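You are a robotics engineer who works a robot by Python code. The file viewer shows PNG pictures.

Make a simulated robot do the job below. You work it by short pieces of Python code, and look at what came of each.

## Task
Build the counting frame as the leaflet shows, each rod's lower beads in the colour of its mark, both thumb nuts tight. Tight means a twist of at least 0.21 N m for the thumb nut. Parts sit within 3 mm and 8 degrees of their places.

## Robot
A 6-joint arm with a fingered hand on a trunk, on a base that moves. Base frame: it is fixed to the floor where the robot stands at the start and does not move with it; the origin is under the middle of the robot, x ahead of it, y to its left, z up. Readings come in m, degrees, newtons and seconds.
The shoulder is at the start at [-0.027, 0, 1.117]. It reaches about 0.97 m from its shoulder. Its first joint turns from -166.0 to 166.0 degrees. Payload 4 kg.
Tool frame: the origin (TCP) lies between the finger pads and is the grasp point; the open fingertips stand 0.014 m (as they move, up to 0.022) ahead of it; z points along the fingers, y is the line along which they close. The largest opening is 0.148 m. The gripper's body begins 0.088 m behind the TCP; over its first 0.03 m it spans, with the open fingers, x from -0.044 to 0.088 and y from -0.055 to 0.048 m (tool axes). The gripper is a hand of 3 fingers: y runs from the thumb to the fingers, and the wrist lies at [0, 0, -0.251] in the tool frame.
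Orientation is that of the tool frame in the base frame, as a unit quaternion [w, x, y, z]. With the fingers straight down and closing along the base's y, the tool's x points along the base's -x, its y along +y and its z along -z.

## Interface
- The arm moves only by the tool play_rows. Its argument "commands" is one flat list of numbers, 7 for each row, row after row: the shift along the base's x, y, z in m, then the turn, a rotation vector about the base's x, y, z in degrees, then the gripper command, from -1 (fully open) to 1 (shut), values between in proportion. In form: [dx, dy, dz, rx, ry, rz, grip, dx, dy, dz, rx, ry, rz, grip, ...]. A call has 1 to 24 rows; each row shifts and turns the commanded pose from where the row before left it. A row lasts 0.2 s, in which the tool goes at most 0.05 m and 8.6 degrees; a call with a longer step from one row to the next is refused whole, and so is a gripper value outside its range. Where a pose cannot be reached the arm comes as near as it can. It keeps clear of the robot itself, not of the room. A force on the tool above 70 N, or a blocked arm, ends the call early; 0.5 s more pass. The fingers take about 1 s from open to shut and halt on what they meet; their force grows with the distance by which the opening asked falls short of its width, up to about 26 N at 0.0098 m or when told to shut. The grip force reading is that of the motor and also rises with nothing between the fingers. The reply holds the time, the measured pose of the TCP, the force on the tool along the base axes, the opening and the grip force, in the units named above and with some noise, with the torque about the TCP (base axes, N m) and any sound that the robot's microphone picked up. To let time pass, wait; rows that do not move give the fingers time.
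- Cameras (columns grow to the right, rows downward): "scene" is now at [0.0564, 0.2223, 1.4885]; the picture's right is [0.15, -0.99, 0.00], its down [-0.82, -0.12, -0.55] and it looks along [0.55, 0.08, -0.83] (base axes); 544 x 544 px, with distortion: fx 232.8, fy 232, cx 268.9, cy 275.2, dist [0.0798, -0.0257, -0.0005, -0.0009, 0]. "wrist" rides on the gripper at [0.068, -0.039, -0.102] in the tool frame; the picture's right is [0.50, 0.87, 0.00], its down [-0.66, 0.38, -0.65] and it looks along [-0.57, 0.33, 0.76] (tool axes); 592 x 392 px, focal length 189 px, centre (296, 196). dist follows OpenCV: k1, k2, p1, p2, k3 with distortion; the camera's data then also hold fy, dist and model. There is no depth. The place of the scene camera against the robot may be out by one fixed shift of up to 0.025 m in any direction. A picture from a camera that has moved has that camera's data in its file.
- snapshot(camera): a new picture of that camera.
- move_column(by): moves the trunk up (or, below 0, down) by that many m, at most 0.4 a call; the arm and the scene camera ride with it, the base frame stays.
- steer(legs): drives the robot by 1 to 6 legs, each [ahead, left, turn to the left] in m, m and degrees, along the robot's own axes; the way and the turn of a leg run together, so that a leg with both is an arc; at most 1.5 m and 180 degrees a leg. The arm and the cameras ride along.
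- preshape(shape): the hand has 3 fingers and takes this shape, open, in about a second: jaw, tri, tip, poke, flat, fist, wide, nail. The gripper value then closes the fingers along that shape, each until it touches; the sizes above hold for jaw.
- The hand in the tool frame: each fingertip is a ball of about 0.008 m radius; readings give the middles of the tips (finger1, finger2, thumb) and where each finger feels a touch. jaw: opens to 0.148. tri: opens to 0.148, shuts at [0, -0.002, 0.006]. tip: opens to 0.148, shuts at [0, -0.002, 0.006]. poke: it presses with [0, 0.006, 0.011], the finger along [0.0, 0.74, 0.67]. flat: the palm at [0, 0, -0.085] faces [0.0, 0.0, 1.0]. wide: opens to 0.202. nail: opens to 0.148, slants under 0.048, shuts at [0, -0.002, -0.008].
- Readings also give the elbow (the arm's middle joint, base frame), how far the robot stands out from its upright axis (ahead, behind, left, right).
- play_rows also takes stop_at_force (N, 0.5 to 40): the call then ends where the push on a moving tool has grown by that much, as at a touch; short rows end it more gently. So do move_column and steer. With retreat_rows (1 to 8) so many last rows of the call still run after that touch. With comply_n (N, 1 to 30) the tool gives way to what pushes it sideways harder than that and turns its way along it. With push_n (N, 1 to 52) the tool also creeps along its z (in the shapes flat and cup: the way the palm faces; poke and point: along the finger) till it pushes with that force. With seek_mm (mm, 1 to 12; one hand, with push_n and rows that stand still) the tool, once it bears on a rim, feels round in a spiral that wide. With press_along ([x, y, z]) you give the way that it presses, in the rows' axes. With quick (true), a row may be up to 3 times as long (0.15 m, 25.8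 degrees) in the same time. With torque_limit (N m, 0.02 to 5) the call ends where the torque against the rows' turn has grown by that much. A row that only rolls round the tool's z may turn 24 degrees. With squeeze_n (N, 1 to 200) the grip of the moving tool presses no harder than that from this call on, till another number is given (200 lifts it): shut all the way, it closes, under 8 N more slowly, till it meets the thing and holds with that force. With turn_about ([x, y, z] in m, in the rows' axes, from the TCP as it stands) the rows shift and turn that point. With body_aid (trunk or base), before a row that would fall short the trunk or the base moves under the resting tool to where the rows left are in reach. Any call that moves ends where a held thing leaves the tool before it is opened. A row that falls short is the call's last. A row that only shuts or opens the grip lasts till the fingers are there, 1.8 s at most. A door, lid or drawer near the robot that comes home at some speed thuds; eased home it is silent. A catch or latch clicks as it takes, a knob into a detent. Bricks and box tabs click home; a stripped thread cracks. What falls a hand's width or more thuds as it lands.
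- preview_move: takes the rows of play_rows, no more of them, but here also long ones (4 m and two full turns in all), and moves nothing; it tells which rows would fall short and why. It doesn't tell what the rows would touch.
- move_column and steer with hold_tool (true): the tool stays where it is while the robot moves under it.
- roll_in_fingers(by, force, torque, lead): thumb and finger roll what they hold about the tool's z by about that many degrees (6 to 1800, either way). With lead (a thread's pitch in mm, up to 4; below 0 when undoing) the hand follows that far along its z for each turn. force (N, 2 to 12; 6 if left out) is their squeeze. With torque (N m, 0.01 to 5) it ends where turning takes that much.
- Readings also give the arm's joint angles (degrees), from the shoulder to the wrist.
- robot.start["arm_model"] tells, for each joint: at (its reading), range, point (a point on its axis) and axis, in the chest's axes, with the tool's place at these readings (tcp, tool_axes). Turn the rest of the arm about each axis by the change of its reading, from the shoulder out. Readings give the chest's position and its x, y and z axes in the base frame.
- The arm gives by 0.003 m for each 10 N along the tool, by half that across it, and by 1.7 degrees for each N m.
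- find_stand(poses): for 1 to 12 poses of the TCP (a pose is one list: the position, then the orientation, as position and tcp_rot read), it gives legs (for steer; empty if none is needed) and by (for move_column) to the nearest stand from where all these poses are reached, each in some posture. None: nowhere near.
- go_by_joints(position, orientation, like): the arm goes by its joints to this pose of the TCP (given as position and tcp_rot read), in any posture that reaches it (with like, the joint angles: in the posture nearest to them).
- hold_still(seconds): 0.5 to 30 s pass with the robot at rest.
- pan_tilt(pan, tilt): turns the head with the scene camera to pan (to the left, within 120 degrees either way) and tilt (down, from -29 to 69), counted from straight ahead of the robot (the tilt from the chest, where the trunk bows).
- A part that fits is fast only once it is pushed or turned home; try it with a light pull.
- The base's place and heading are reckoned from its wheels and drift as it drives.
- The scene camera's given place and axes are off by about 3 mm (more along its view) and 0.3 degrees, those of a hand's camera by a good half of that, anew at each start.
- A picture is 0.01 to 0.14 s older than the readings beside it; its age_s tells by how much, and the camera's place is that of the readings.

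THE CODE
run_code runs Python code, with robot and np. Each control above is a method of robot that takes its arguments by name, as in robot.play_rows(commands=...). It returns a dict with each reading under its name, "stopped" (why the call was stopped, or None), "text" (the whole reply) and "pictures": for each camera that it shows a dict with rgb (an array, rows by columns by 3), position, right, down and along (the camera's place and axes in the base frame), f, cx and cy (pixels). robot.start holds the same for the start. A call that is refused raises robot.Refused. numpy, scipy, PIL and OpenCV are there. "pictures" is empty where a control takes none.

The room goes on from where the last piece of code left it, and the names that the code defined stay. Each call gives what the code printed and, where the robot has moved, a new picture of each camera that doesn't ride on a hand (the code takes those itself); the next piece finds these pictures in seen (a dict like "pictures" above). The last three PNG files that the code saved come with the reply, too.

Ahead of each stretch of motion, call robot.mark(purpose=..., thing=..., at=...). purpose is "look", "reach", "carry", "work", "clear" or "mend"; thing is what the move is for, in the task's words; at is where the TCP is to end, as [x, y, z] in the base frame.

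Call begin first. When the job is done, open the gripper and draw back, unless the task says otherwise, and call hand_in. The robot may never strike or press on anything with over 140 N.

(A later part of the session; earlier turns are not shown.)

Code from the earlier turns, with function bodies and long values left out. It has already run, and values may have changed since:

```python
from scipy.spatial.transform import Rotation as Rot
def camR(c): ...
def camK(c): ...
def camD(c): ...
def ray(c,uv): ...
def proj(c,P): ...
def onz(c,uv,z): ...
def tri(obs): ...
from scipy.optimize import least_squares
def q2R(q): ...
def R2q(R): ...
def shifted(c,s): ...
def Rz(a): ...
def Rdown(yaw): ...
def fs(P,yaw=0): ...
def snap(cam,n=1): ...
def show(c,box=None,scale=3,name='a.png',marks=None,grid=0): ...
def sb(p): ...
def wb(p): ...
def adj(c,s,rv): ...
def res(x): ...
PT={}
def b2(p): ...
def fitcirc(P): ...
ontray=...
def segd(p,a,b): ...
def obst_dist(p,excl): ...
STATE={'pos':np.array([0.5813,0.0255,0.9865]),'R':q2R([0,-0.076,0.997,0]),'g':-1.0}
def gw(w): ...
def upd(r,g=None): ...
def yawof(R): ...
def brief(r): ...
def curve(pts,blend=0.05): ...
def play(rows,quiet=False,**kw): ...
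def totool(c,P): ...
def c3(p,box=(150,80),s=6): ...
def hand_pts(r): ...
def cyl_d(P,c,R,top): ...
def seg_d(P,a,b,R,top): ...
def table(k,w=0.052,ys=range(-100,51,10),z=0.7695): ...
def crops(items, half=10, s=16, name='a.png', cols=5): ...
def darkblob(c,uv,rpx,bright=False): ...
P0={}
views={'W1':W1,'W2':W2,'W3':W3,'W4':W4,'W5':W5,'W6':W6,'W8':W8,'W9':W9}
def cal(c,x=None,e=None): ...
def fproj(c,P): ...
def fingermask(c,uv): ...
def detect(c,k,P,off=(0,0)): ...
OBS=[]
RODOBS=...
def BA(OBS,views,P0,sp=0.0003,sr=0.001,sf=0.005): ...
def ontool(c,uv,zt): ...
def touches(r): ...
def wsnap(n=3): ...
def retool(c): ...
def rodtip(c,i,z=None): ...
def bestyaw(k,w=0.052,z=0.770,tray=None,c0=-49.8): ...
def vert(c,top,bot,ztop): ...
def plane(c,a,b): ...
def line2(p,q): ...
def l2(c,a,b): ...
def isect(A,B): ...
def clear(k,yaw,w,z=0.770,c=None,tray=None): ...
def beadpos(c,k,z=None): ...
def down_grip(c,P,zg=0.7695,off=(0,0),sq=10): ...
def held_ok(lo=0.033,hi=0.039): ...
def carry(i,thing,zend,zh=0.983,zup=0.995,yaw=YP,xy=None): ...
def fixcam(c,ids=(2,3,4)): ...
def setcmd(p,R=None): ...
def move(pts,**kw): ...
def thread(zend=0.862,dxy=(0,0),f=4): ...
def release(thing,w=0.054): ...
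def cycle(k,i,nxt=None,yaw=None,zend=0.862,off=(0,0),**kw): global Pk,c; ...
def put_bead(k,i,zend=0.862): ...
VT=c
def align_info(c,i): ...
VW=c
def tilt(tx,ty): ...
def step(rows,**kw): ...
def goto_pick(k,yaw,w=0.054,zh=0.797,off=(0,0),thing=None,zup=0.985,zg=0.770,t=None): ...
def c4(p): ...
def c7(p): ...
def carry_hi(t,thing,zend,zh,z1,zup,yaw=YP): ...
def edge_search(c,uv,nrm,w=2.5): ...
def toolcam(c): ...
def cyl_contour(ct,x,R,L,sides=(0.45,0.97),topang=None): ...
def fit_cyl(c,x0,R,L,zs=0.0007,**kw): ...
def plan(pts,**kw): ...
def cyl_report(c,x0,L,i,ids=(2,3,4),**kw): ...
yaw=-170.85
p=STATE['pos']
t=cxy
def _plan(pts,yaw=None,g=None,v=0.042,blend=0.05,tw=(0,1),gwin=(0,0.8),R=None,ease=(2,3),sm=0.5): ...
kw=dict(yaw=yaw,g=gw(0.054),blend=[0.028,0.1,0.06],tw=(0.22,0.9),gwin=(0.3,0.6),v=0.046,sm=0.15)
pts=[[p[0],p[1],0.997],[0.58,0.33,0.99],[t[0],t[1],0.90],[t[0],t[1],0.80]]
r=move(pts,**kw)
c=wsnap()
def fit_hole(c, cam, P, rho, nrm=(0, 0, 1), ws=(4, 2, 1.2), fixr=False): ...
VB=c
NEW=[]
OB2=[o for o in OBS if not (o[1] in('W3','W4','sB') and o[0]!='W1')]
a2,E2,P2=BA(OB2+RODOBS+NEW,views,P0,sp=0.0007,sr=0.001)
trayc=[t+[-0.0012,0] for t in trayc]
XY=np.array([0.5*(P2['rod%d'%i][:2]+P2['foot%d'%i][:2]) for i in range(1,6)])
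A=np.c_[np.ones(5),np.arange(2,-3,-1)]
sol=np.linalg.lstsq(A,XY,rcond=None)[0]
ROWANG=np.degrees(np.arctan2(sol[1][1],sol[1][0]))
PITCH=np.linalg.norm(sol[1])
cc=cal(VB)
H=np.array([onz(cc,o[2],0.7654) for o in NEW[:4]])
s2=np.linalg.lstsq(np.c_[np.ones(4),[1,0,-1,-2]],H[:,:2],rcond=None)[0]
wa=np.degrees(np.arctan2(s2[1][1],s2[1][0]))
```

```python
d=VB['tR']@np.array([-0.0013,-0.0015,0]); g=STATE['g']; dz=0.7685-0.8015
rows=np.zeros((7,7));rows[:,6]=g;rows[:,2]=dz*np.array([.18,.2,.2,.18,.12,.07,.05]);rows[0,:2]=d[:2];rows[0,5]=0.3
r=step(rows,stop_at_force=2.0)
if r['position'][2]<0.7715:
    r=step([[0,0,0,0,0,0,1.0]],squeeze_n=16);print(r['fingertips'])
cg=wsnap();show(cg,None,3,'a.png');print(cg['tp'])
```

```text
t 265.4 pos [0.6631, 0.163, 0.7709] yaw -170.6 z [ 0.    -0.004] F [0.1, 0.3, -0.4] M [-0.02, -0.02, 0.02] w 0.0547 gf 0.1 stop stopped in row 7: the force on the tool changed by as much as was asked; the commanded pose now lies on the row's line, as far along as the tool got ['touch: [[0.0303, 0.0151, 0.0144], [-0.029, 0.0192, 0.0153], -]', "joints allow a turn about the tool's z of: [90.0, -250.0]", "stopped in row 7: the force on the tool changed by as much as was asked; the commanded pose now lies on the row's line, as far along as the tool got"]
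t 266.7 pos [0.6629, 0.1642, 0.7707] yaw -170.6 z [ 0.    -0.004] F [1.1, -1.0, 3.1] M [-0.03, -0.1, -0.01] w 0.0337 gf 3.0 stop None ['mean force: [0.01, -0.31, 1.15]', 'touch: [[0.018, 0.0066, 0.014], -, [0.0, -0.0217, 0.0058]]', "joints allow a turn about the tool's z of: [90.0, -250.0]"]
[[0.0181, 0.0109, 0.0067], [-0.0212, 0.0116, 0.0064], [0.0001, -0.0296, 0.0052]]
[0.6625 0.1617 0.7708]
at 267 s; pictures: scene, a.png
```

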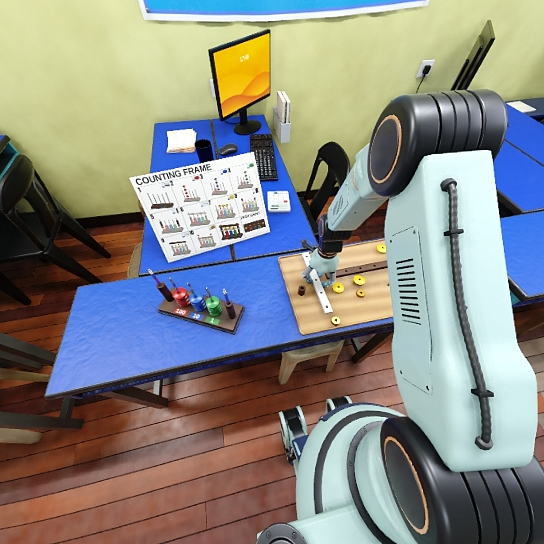

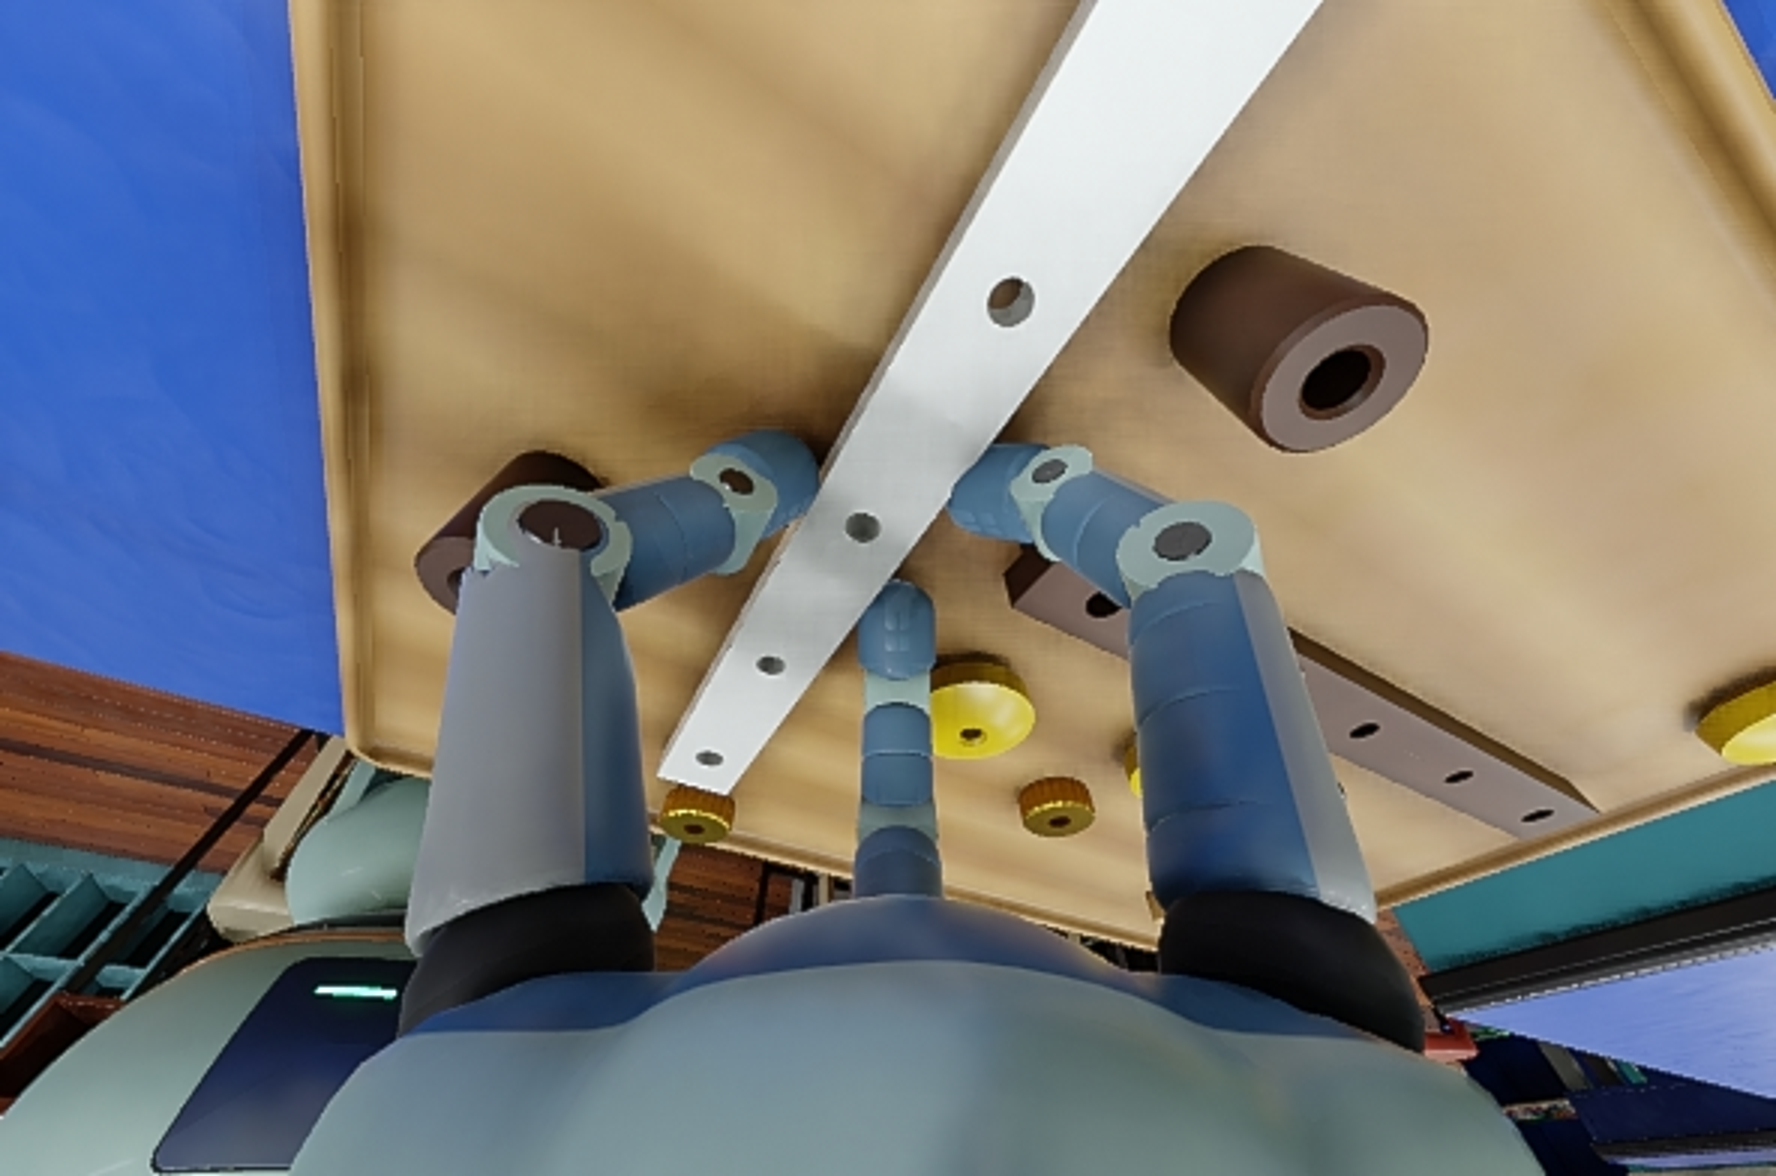

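```python
r=step([[0,0,0,0,0,0,1.0]]*2,squeeze_n=16);print(r['fingertips'])
cg=wsnap();show(cg,(200,60,400,280),5,'a.png');print(cg['tp'])
```

```text
t 267.6 pos [0.6624, 0.1641, 0.77] yaw -170.6 z [-0.002 -0.004] F [0.0, -0.5, 0.7] M [-0.02, 0.03, 0.0] w 0.0316 gf 16.2 stop None ['mean force: [0.26, -0.18, 0.62]', 'touch: [[0.0045, 0.0038, 0.0039], [-0.0058, 0.0041, 0.0049], [0.0, -0.0226, 0.005]]', "joints allow a turn about the tool's z of: [90.0, -250.0]"]
[[0.0061, 0.0088, 0.0018], [-0.0082, 0.0087, 0.0005], [-0.0006, -0.0285, 0.0041]]
[0.6612 0.1627 0.7697]
at 268 s; pictures: scene, a.png
```

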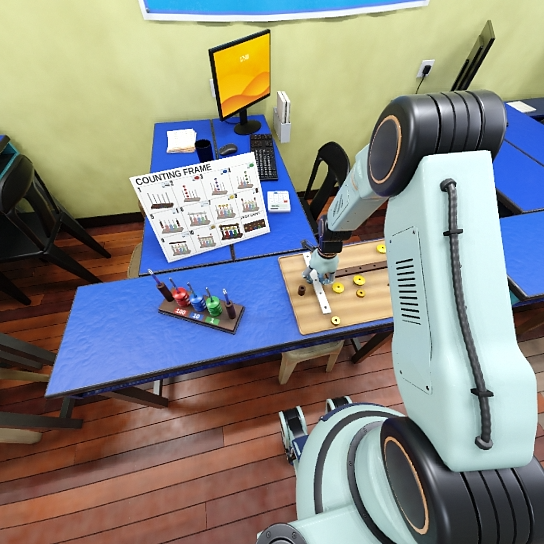

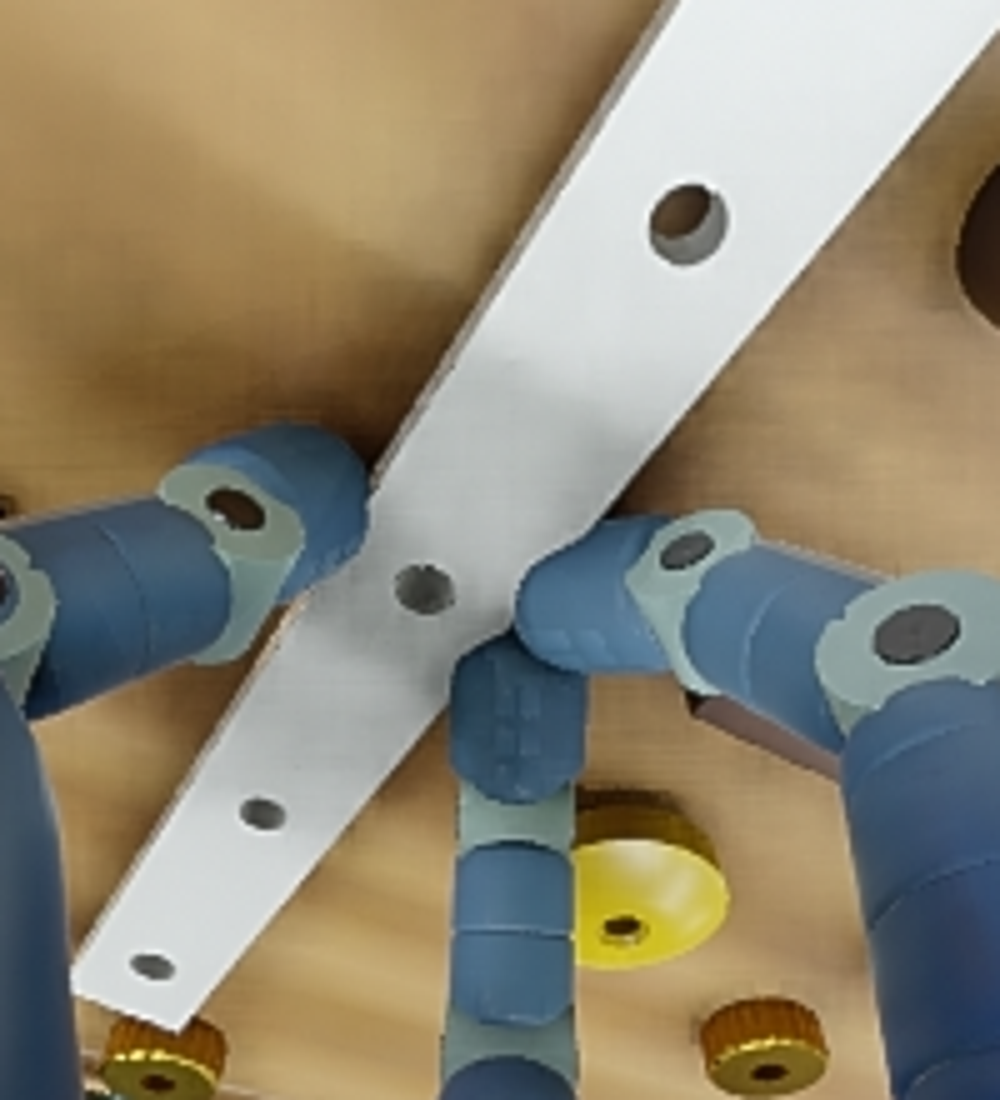

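```python
robot.mark(purpose='mend',thing='white beam',at=[0.662,0.163,0.769])
print(STATE['pos'])
r=step([[0,0,0,0,0,0,gw(0.050)]]);print(r['fingertips'])
cg=wsnap();cc=cal(cg)
def bar_holes(c,cam,zt,guess,rhos=(.0039,.0039,.0039,.0046)):
    out=[]
    for P,rho in zip(guess,rhos):
        uv0=fproj(cam,P)[0]; b=darkblob(c,uv0,rho*189/((P-cam['position'])@cam['along']))
        if b is not None: d=ray(cam,b); P=cam['position']+d*(zt-cam['position'][2])/d[2]
        uv,x,rms=fit_hole(c,cam,P,rho,ws=(1.5,1.2)); out.append((uv,x,rms))
    return out
o=bar_holes(cg,cc,0.7654,H)
for q in o: print(q, cg['tR'].T@(np.r_[q[1][:2],0.7654]-cg['tp']))
show(cg,(200,60,400,280),5,'a.png',marks=[q[0] for q in o])
```

```text
[0.6625 0.1639 0.7709]
t 268.9 pos [0.6624, 0.1641, 0.7702] yaw -170.6 z [-0.002 -0.004] F [-0.3, -0.2, 0.1] M [0.0, 0.0, 0.04] w 0.051 gf 0.0 stop None ['mean force: [-0.05, -0.09, -0.05]', "joints allow a turn about the tool's z of: [90.0, -250.0]"]
[[0.0277, 0.017, 0.0054], [-0.0279, 0.0159, 0.0057], [0.0003, -0.0333, 0.0056]]
(array([336.465 , 103.7315]), array([0.7124, 0.1802, 0.004 ]), np.float64(0.1476136622528331)) [ 0.0534 -0.0089  0.0045]
(array([284.9052, 176.9254]), array([0.6577, 0.1729, 0.004 ]), np.float64(0.1300994687765603)) [-0.0019 -0.0106  0.0045]
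(array([252.8489, 221.9413]), array([0.6031, 0.1658, 0.0038]), np.float64(0.12378642210458689)) [-0.0568 -0.0126  0.0045]
(array([231.3831, 252.5448]), array([0.549 , 0.1584, 0.0044]), np.float64(0.09015431815739677)) [-0.1114 -0.0142  0.0044]
at 269 s; pictures: scene, a.png
```

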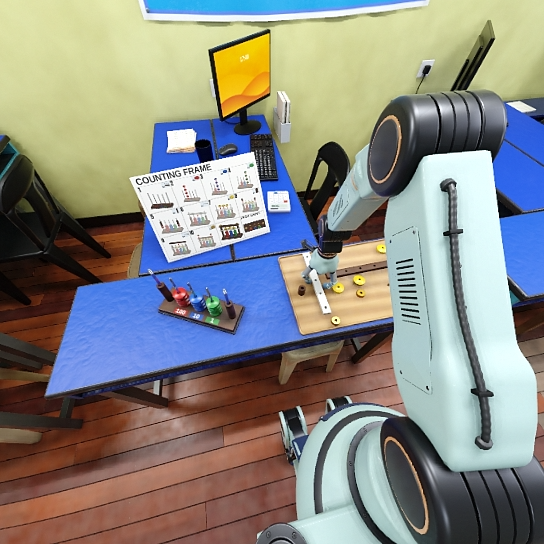

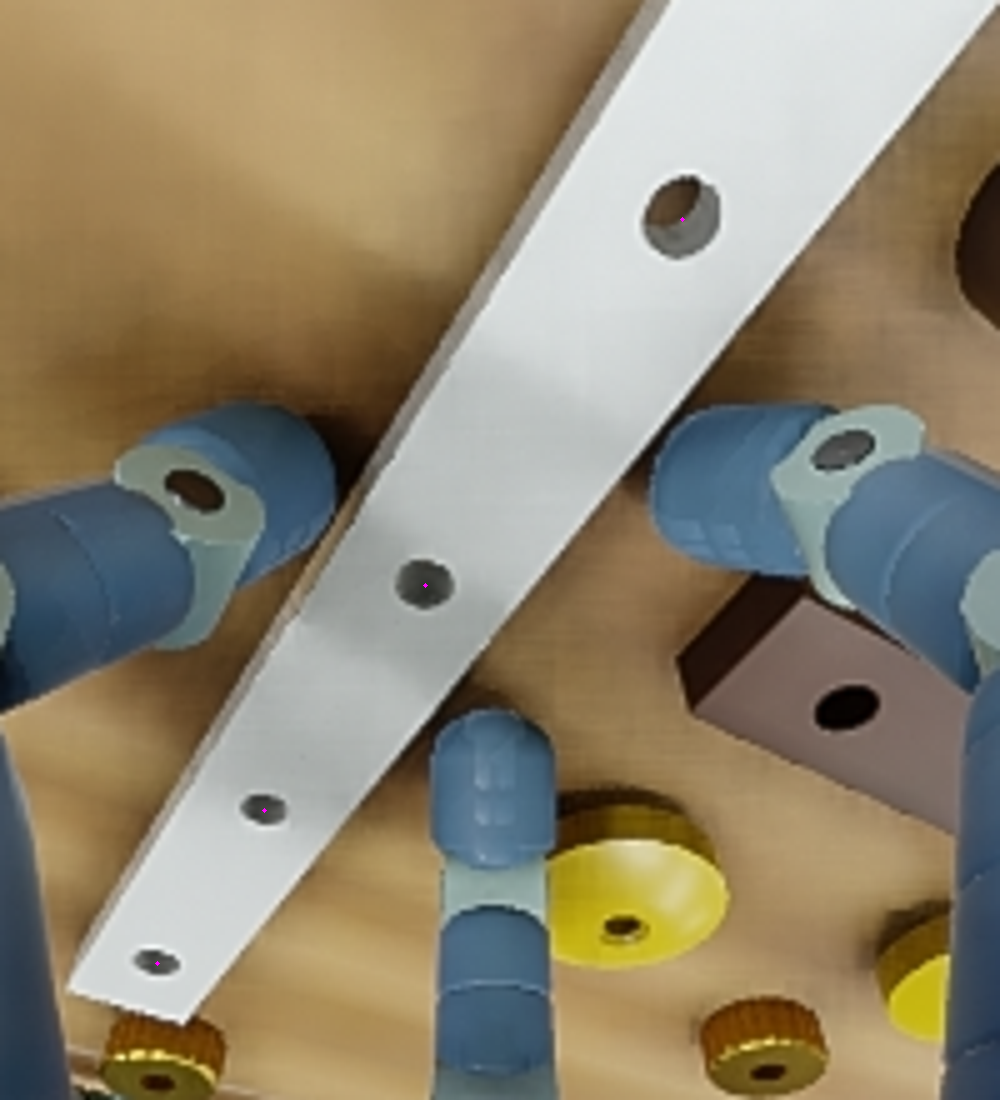

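```python
d=cg['tR']@np.array([-0.002,-0.0036,0]); g=STATE['g']
r=step([[d[0],d[1],0,0,0,-1.85,g],[0,0,-0.0022,0,0,0,g]]);print(r['fingertips'])
r=step([[0,0,0,0,0,0,gw(0.042)],[0,0,0,0,0,0,gw(0.034)]]);print(r['fingertips'])
cg=wsnap();show(cg,(200,60,400,280),5,'a.png');print(cg['tp'])
```

```text
t 269.5 pos [0.6611, 0.168, 0.7699] yaw -172.7 z [ 0.002 -0.002] F [0.3, -0.6, 4.2] M [-0.1, -0.15, 0.02] w 0.051 gf 0.0 stop None ['touch: [[0.0295, 0.0154, 0.015], -, -]', "joints allow a turn about the tool's z of: [90.0, -250.0]"]
[[0.0297, 0.0169, 0.0066], [-0.0281, 0.0176, 0.0056], [0.0003, -0.0333, 0.0056]]
t 270.8 pos [0.6599, 0.1661, 0.7689] yaw -172.7 z [0. 0.] F [-0.2, -0.5, 3.3] M [0.08, 0.01, -0.02] w 0.0357 gf 8.3 stop None ['mean force: [0.12, -0.09, 2.17]', 'touch: [[0.0141, 0.0046, 0.0029], [-0.0136, 0.0047, 0.0028], [0.0005, -0.022, 0.0059]]', "joints allow a turn about the tool's z of: [90.0, -250.0]"]
[[0.014, 0.0113, 0.0033], [-0.0134, 0.0113, 0.0024], [-0.0001, -0.0263, 0.0051]]
[0.6603 0.166  0.767 ]
at 271 s; pictures: scene, a.png
```

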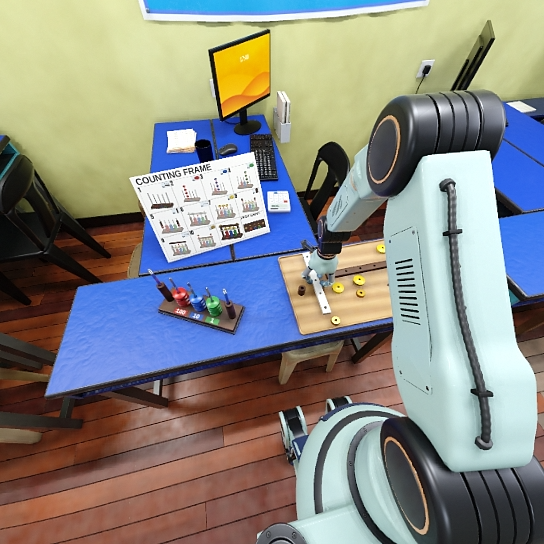

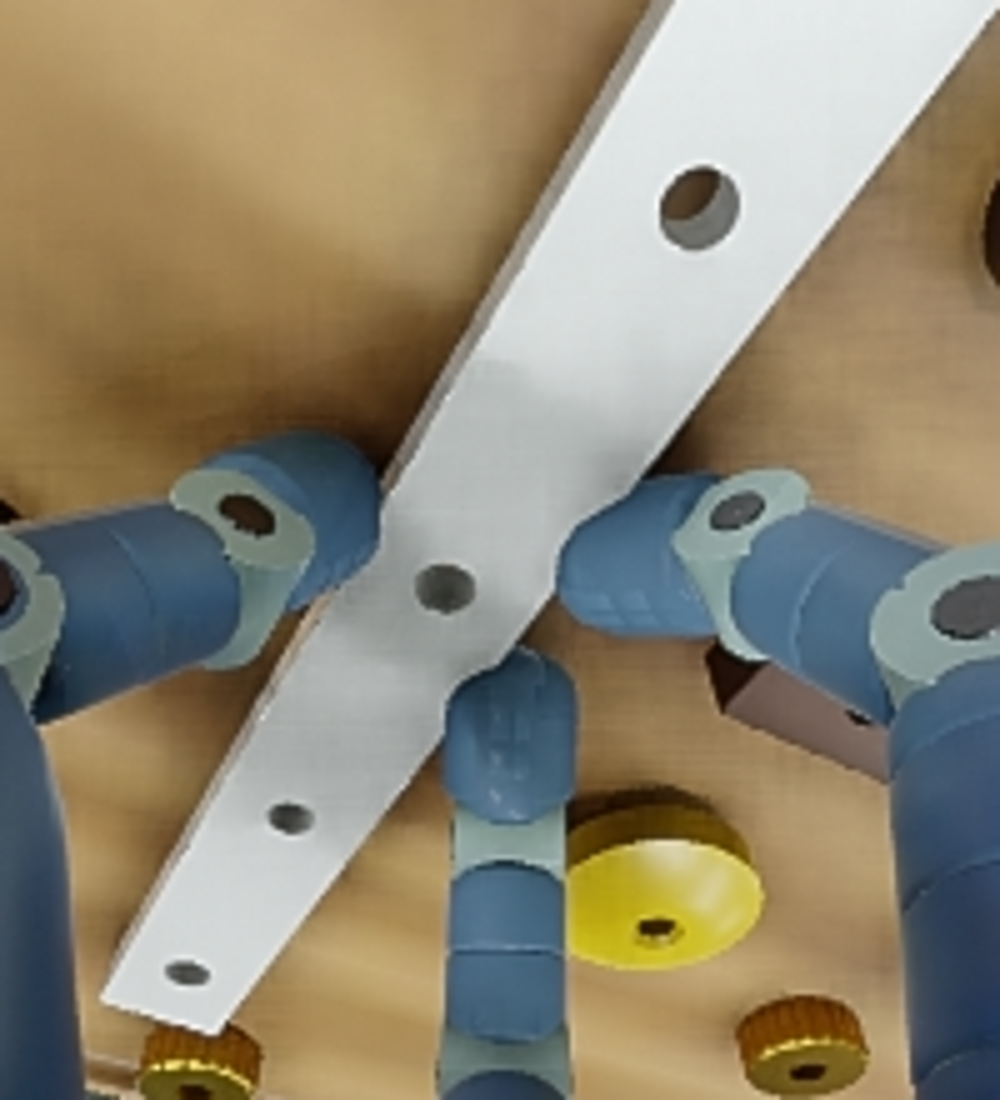

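```python
g=STATE['g']
robot.mark(purpose='carry',thing='white beam',at=[0.564,0.572,0.879])
r=step([[0,0,0.005,0,0,0,g],[0,0,0.008,0,0,0,g],[0,0,0.012,0,0,0,g],[0,0,0.016,0,0,0,g]]);print(r['fingertips'])
cl=wsnap();show(cl,(200,0,450,280),4.5,'a.png');print(cl['tp'])
```

```text
t 272.1 pos [0.6585, 0.1665, 0.8089] yaw -172.7 z [ 0.    -0.002] F [0.7, -0.2, -0.8] M [-0.03, 0.01, 0.0] w 0.0351 gf 2.9 stop None ['touch: [[0.0187, 0.0061, 0.0051], [-0.0189, 0.0059, 0.0052], [-0.0002, -0.0197, 0.0062]]', "joints allow a turn about the tool's z of: [90.0, -250.0]"]
[[0.0198, 0.0121, 0.0048], [-0.0195, 0.0128, 0.005], [0.0003, -0.0257, 0.0058]]
[0.6584 0.1666 0.8078]
at 272 s; pictures: scene, a.png
```

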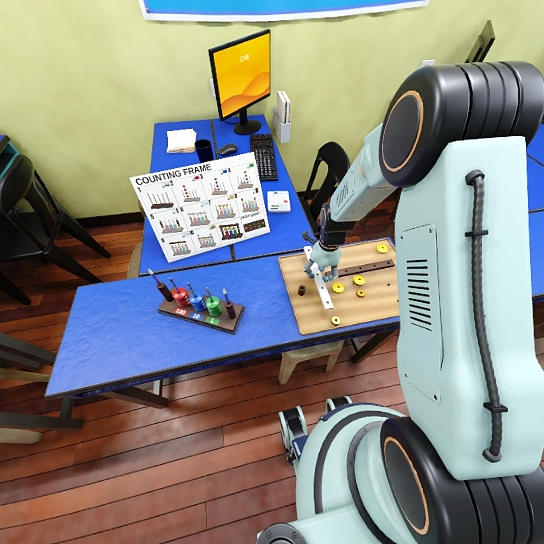

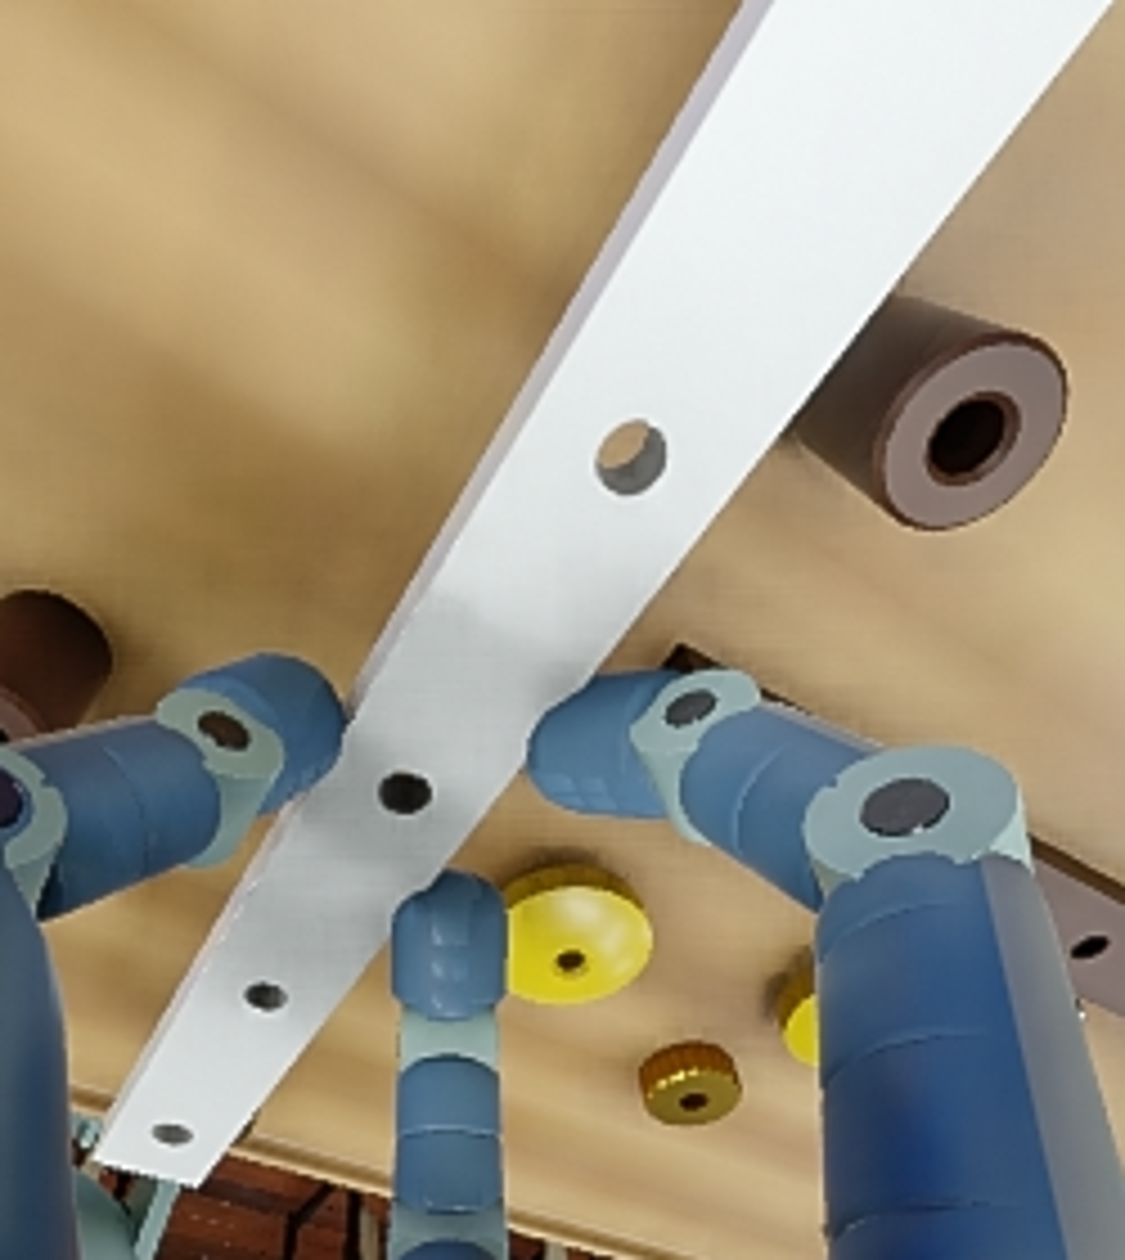

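```python
def bar_model(x,hw,th,hl,holes=(1,0,-1,-2),rh=(.00395,.0046)):
    Rb=Rot.from_rotvec(x[3:6]).as_matrix(); P=[];T=[];tag=[]
    for j in holes:
        rho=rh[1] if abs(j)==2 else rh[0]
        for a in np.linspace(0,2*np.pi,16,endpoint=False):
            P.append([j*PITCH+rho*np.cos(a),rho*np.sin(a),0]);T.append([-np.sin(a),np.cos(a),0]);tag.append(0)
    for s in np.r_[np.linspace(-0.125,-0.035,8),np.linspace(0.035,0.088,8)]:
        P.append([s,hw,0]);T.append([1,0,0]);tag.append(1)
    for s in np.r_[np.linspace(0.02,0.088,10)]:
        P.append([s,-hw,0]);T.append([1,0,0]);tag.append(2)
        P.append([s,-hw,th]);T.append([1,0,0]);tag.append(3)
    for s in np.linspace(-0.009,0.009,5): P.append([-hl,s,0]);T.append([0,1,0]);tag.append(4)
    return x[:3]+np.array(P)@Rb.T,np.array(T,float)@Rb.T,np.array(tag)
def fit_bar(c,x0,hw=0.013,th=0.010,hl=0.131,free=False,name='b.png',ws=(1.6,1.2,1.0),rh=(.00395,.0046)):
    ct=toolcam(c); x=np.r_[x0[:6],hw,th,hl]; d0=x[6:].copy()
    def con(x):
        P,T,tag=bar_model(x,*x[6:9],rh=rh); uv=fproj(ct,P); t=fproj(ct,P+1e-4*T)-uv; t/=np.linalg.norm(t,axis=1)[:,None]; return uv,np.c_[-t[:,1],t[:,0]],tag
    for w in ws:
        uv,n,tag=con(x); q,s=edge_search(c,uv,n,w); ok=(s>4)&(uv[:,1]>3)
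        def res(x):
            uv,n,_=con(x); return np.r_[(((uv-q)*n).sum(1)/0.2)[ok]]
        lo=np.r_[[-1]*6,d0-(0.004 if free else 1e-7)];hi=np.r_[[1]*6,d0+(0.004 if free else 1e-7)]
        f=least_squares(res,x,loss='soft_l1',x_scale=[1e-3]*3+[1e-2]*3+[1e-3]*3,bounds=(lo,hi)); x=f.x
    print('bar mm',x[:3]*1000,'deg',np.degrees(x[3:6]),'dims',x[6:]*1000,'rms',np.round([np.sqrt(np.mean(f.fun[tag[ok]==k]**2))*.2 if (tag[ok]==k).any() else 0 for k in range(5)],2),ok.sum(),'/',len(ok))
    if name: show(c,(200,0,450,280),4.5,name,marks=con(x)[0])
    return x
def init_bar(c,uvs,z0=0.003):
    ct=toolcam(c)
    def res(x):
        Rb=Rot.from_rotvec([0,x[3],x[4]]).as_matrix(); P=x[:3]+np.outer(np.array([1,0,-1,-2])*PITCH,Rb[:,0]); return np.r_[(fproj(ct,P)-uvs).ravel(),(x[2]-z0)*100]
    x=least_squares(res,[0,-0.007,z0,0,0]).x; return np.r_[x[:3],0,x[3:]]
def c45(p): return np.array([200,0])+np.array(p)/4.5
# dimensions, from the picture in which the beam lay flat
xg=init_bar(VB,np.array([o[2] for o in NEW[:4]]),0.036); xg=fit_bar(VB,xg,free=True,name=None)
x0=init_bar(cl,np.array([c45(p) for p in [(631,457),(405,793),(265,996),(172,1133)]]));print(x0)
xb=fit_bar(cl,x0,*xg[6:9])
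```

```text
bar mm [-0.7988 -8.7157 34.8496] deg [ 0.372   0.3423 -0.3217] dims [ 12.9074  11.7934 130.1673] rms [0.16 0.06 0.11 0.07 0.07] 105 / 105
[ 0.0004 -0.0081  0.0045  0.      0.0149  0.0002]
bar mm [ 0.1898 -7.7921  4.679 ] deg [1.1634 0.6789 0.0368] dims [ 12.9073  11.7933 130.1674] rms [0.17 0.1  0.1  0.07 0.08] 105 / 105
at 272 s; pictures: b.png
```

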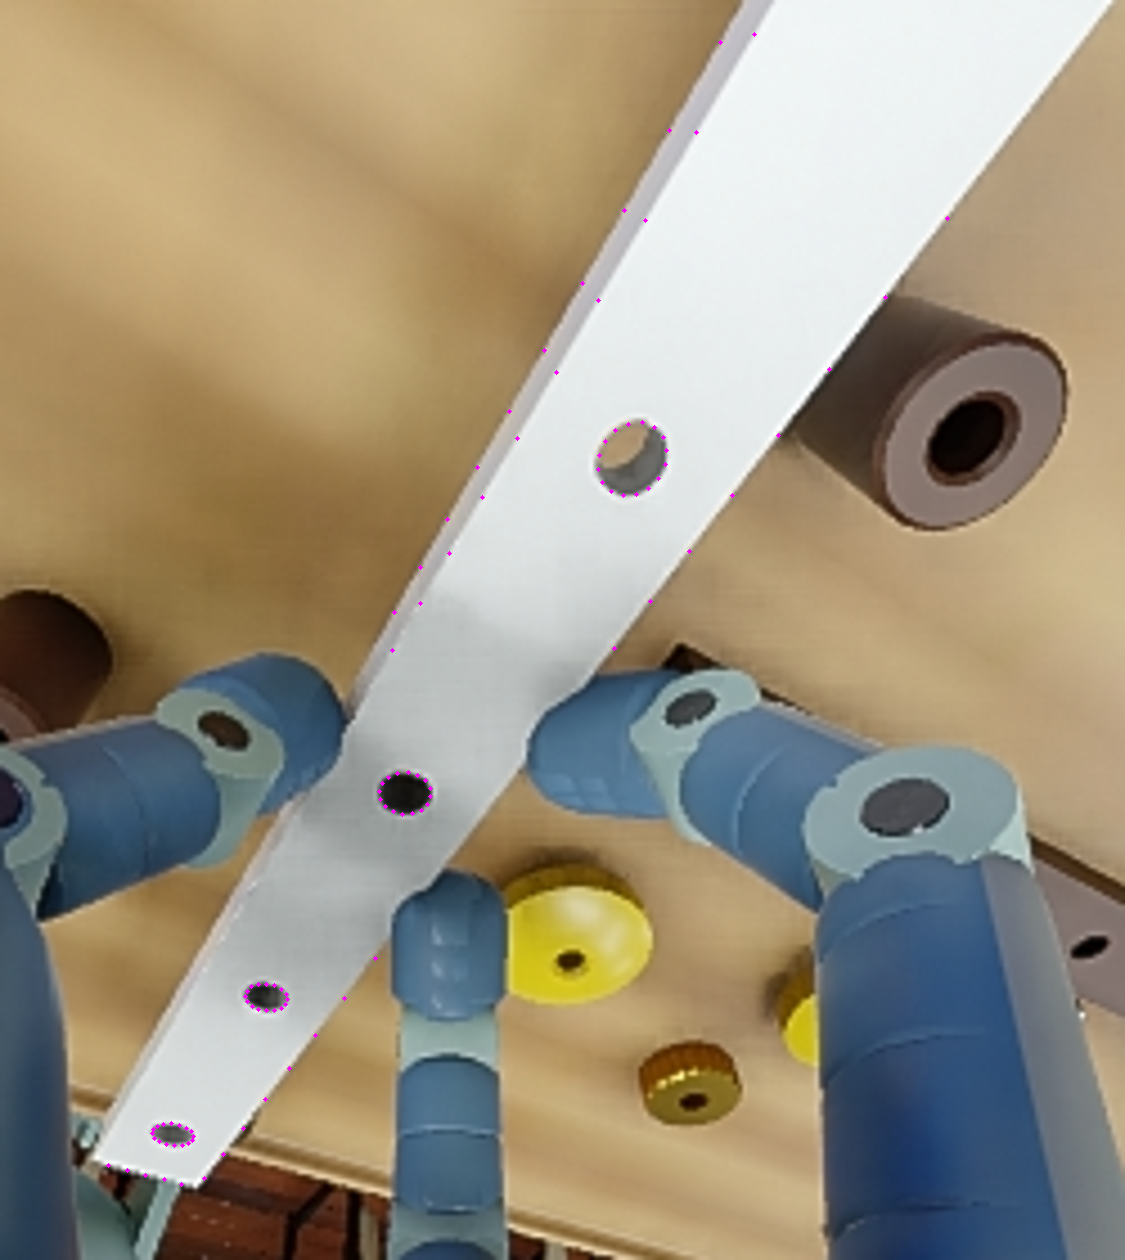

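```python
ct=toolcam(cl);M=[]
for yo,zh in [(0.016,0.985),(0.016,1.0)]:
    P=[[j*PITCH,-0.0078-yo,zh-(0.9411 if abs(j)==2 else 0.9226)] for j in (2,1,0,-1,-2)]
    print(yo,zh,np.round(fproj(ct,P),0).tolist());M+=list(fproj(ct,P))
show(cl,(150,0,450,280),4,'a.png',marks=M)
```

```text
0.016 0.985 [[371.0, -43.0], [309.0, 68.0], [276.0, 132.0], [253.0, 176.0], [233.0, 219.0]]
0.016 1.0 [[363.0, -35.0], [308.0, 65.0], [277.0, 126.0], [255.0, 168.0], [236.0, 210.0]]
at 272 s; pictures: a.png
```

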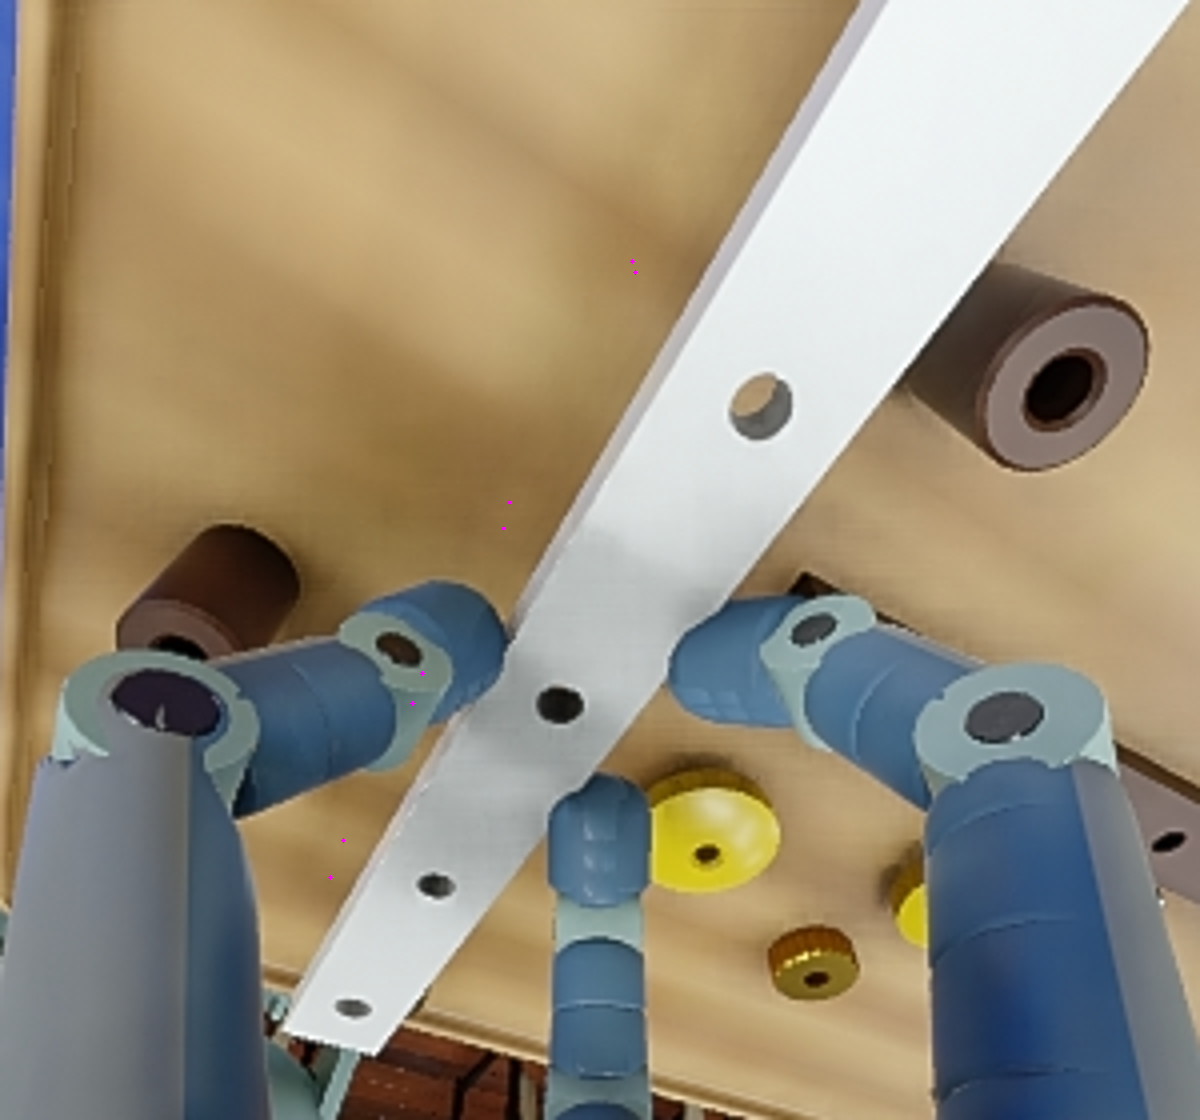

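```python
YB=ROWANG-180
Rb=Rdown(YB); t=PT['rod3'][:2]+(Rb@[0,0.0078+0.012,0])[:2]; p=STATE['pos']
kw=dict(yaw=YB,blend=[0.05,0.12],tw=(0.12,0.88),v=0.036,ease=(3,4))
pts=[[p[0],p[1],0.90],[0.645,0.30,1.0],[t[0],t[1],0.985]];print(len(plan(pts,**kw)))
r=move(pts,**kw);print(r['fingertips']); ontray.discard('W')
ch=wsnap();xb=fit_bar(ch,xb,*xg[6:9],name=None)
show(ch,(150,0,450,280),5,'a.png',marks=fproj(cal(ch),[PT['rod%d'%j] for j in (1,2,3,4,5)]))
```

```text
18
t 276.2 pos [0.589, 0.5636, 0.9839] yaw -110.2 z [ 0.003 -0.005] F [-0.8, -0.4, -1.2] M [0.02, 0.05, -0.01] w 0.0338 gf 1.5 stop None ['touch: [[0.0189, 0.0058, 0.0046], [-0.0193, 0.0065, 0.004], [-0.0001, -0.0201, 0.0067]]', "joints allow a turn about the tool's z of: [100.0, -240.0]"]
[[0.019, 0.0135, 0.0046], [-0.0191, 0.0129, 0.0052], [0.0003, -0.0257, 0.0058]]
bar mm [ 0.4952 -7.6674  5.4957] deg [0.2403 0.985  0.1206] dims [ 12.9073  11.7933 130.1672] rms [0.18 0.06 0.07 0.07 0.11] 105 / 105
at 276 s; pictures: scene, a.png
```

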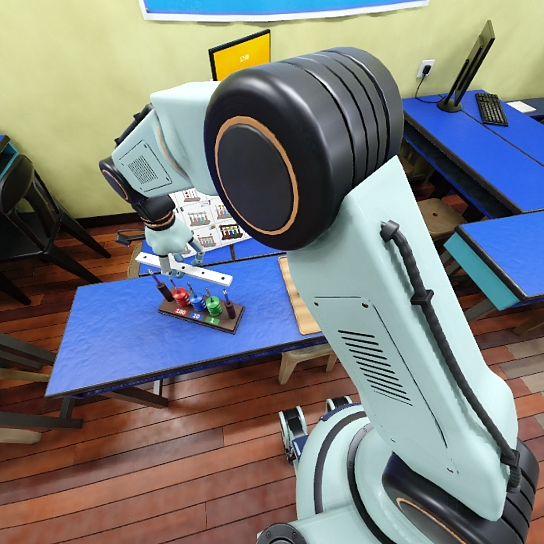

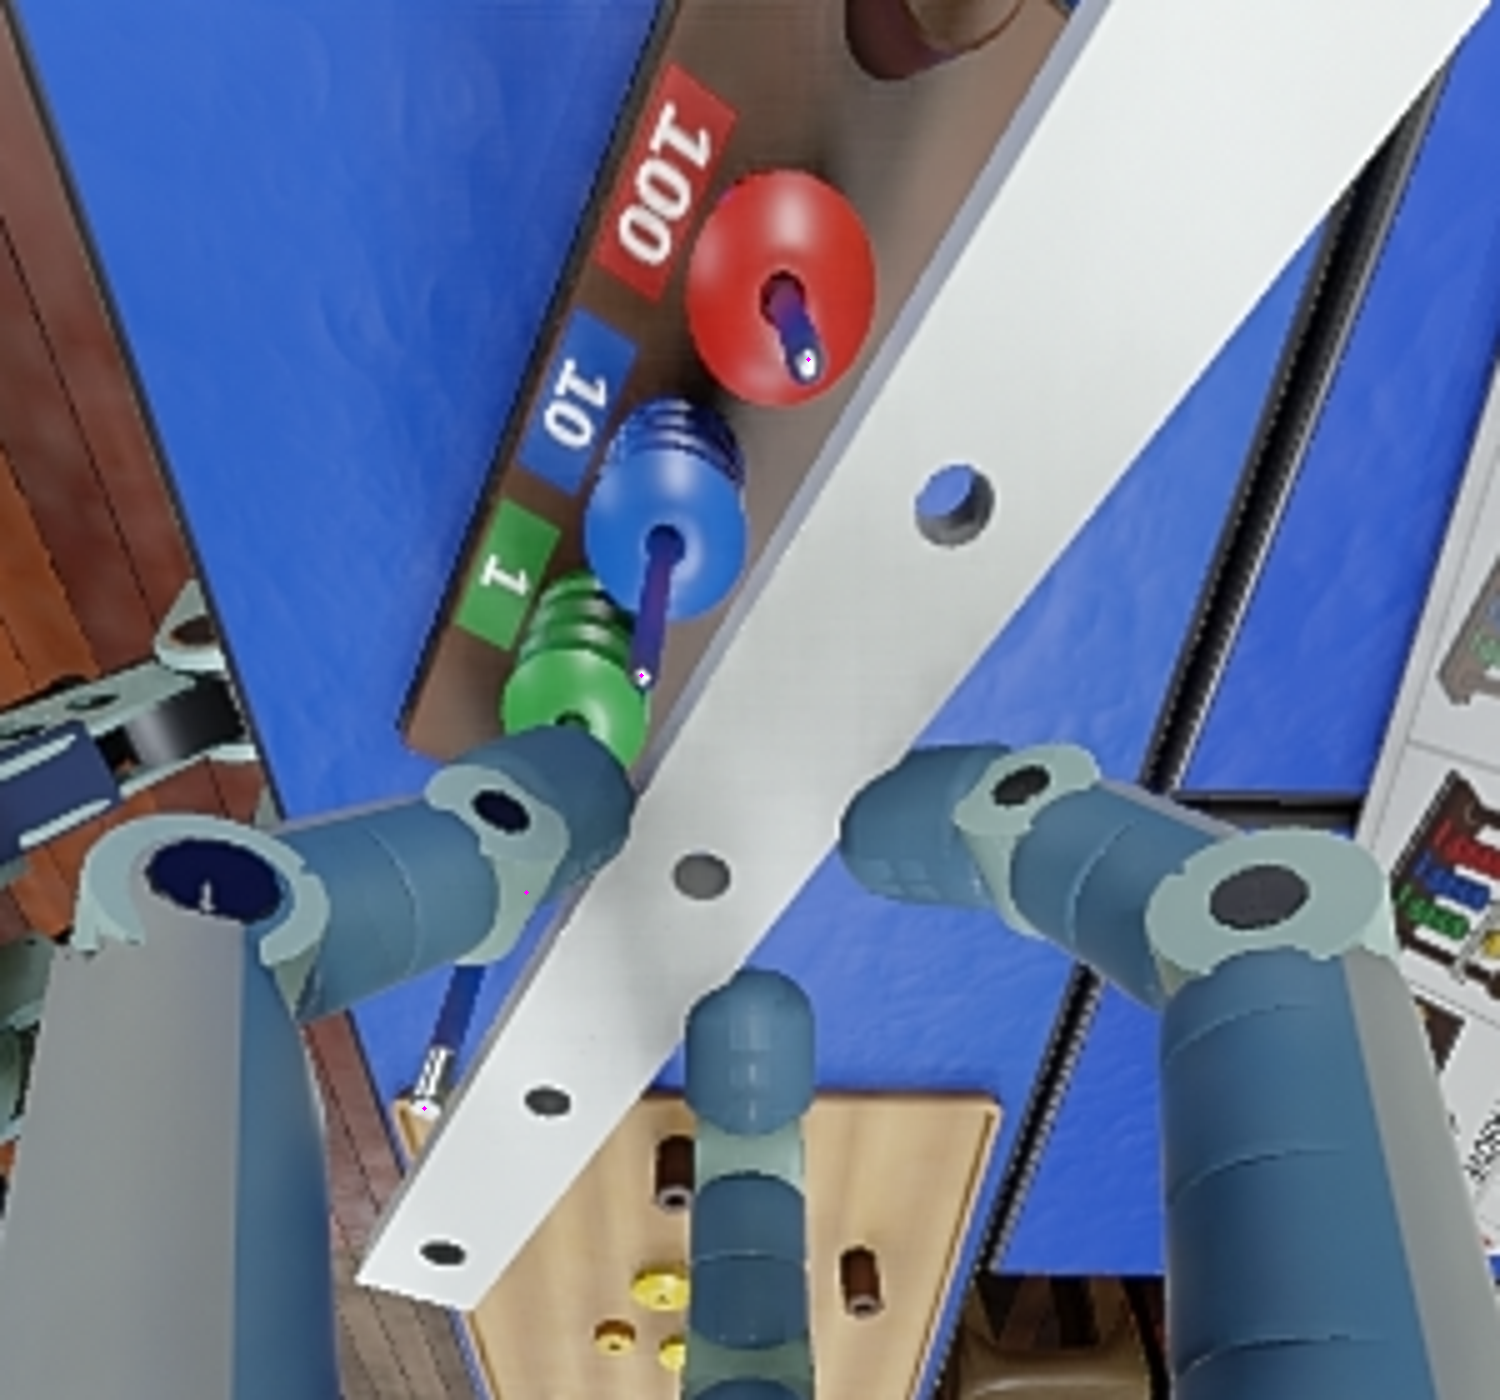

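```python
obs={}
for i in (2,3,5):
    P,b=rodtip(ch,i);obs[i]=b;print(i,P,b,fproj(cal(ch),PT['rod%d'%i]))
uv5=np.array([150+425/5,1107/5])
crops([(ch,obs[2]),(ch,obs[3]),(ch,uv5 if obs[5] is None else obs[5])],half=8,s=24,cols=3)
```

```text
2 [0.5895 0.6209 0.9226] [311.6382  72.8654] [[311.6464  71.8176]]
3 [0.5709 0.5697 0.9226] [278.6611 135.3806] [[278.1824 134.9492]]
5 [0.5332 0.4661 0.9411] [235.18   222.0202] [[234.7243 221.5432]]
at 276 s; pictures: a.png
```

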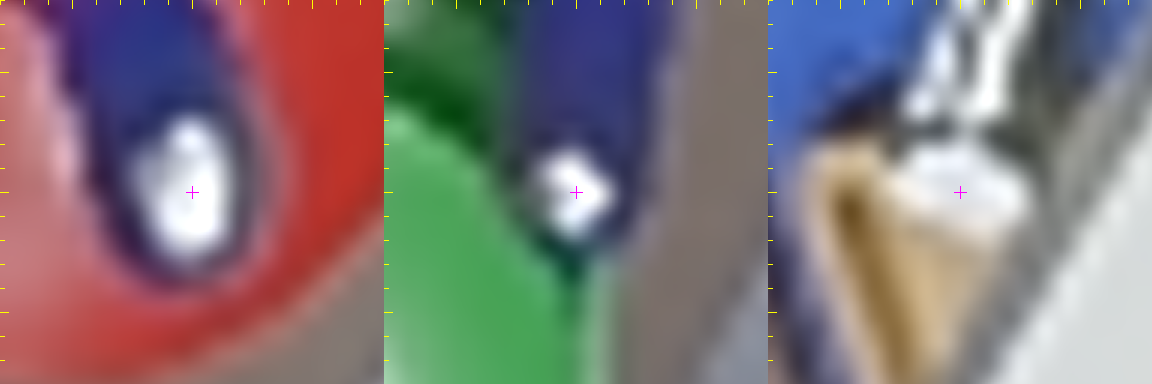

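```python
ob={2:obs[2]+[-0.45,-0.1],3:obs[3]+[-0.2,0],5:obs[5]+[0,-0.2]}
def fix2(c,ob):
    def res(e): return np.r_[((fproj(cal(c,e=e),[PT['rod%d'%i] for i in ob])-[ob[i] for i in ob])/0.25).ravel(),e[:3]/0.001,e[3:]/0.001]
    f=least_squares(res,np.zeros(6),x_scale=1e-3); print('fix',f.x[:3]*1000,np.degrees(f.x[3:]),np.round(f.fun[:-6]*.25,2))
    Rf=Rot.from_rotvec(f.x[3:]).as_matrix()@c['tR']; cam=cal(c,e=f.x)['position']; return cam-Rf@toolcam(c)['position'],Rf
def bar_target(tp,Rf,xb,th,zb):
    # true tool pose that puts the bar level, in line with the rods, its underside at zb
    Rin=Rot.from_rotvec(xb[3:6]-np.radians([0.25,0.15,0])).as_matrix()
    Rw=Rdown(YB)@Rin.T; pw=np.r_[PT['rod3'][:2],zb]-Rw@(xb[:3]+Rin@[0,0,th])
    Rbar=Rf@Rin; print('holes now - rods (mm, along/across)',[np.round(1000*(Rdown(YB).T@(tp+Rf@xb[:3]+Rbar@[j*PITCH,0,th]-PT['rod%d'%(3-j)])),1).tolist() for j in (2,0,-2)])
    return pw,Rw
tp,Rf=fix2(ch,ob); pw,Rw=bar_target(tp,Rf,xb,0.0118,0.9411+0.004)
print('true now',tp,'cmd',STATE['pos'],'want',pw,'turn',np.degrees(Rot.from_matrix(Rw@Rf.T).as_rotvec()),'cmdR err',np.degrees(Rot.from_matrix(Rf@STATE['R'].T).as_rotvec()))
```

```text
fix [-0.0618  0.6417  0.4606] [ 0.0095 -0.005  -0.039 ] [ 0.3   0.01 -0.22  0.09 -0.19 -0.15]
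holes now - rods (mm, along/across) [[2.1, 13.1, -26.6], [2.1, 12.7, -43.8], [2.1, 12.2, -24.1]]
true now [0.59   0.5644 0.9838] cmd [0.5891 0.5632 0.985 ] want [0.5775 0.567  0.9624] turn [-0.4732  0.5988  0.2389] cmdR err [-0.3077 -0.3017 -0.1212]
at 276 s; pictures: none, as the robot has not moved
```

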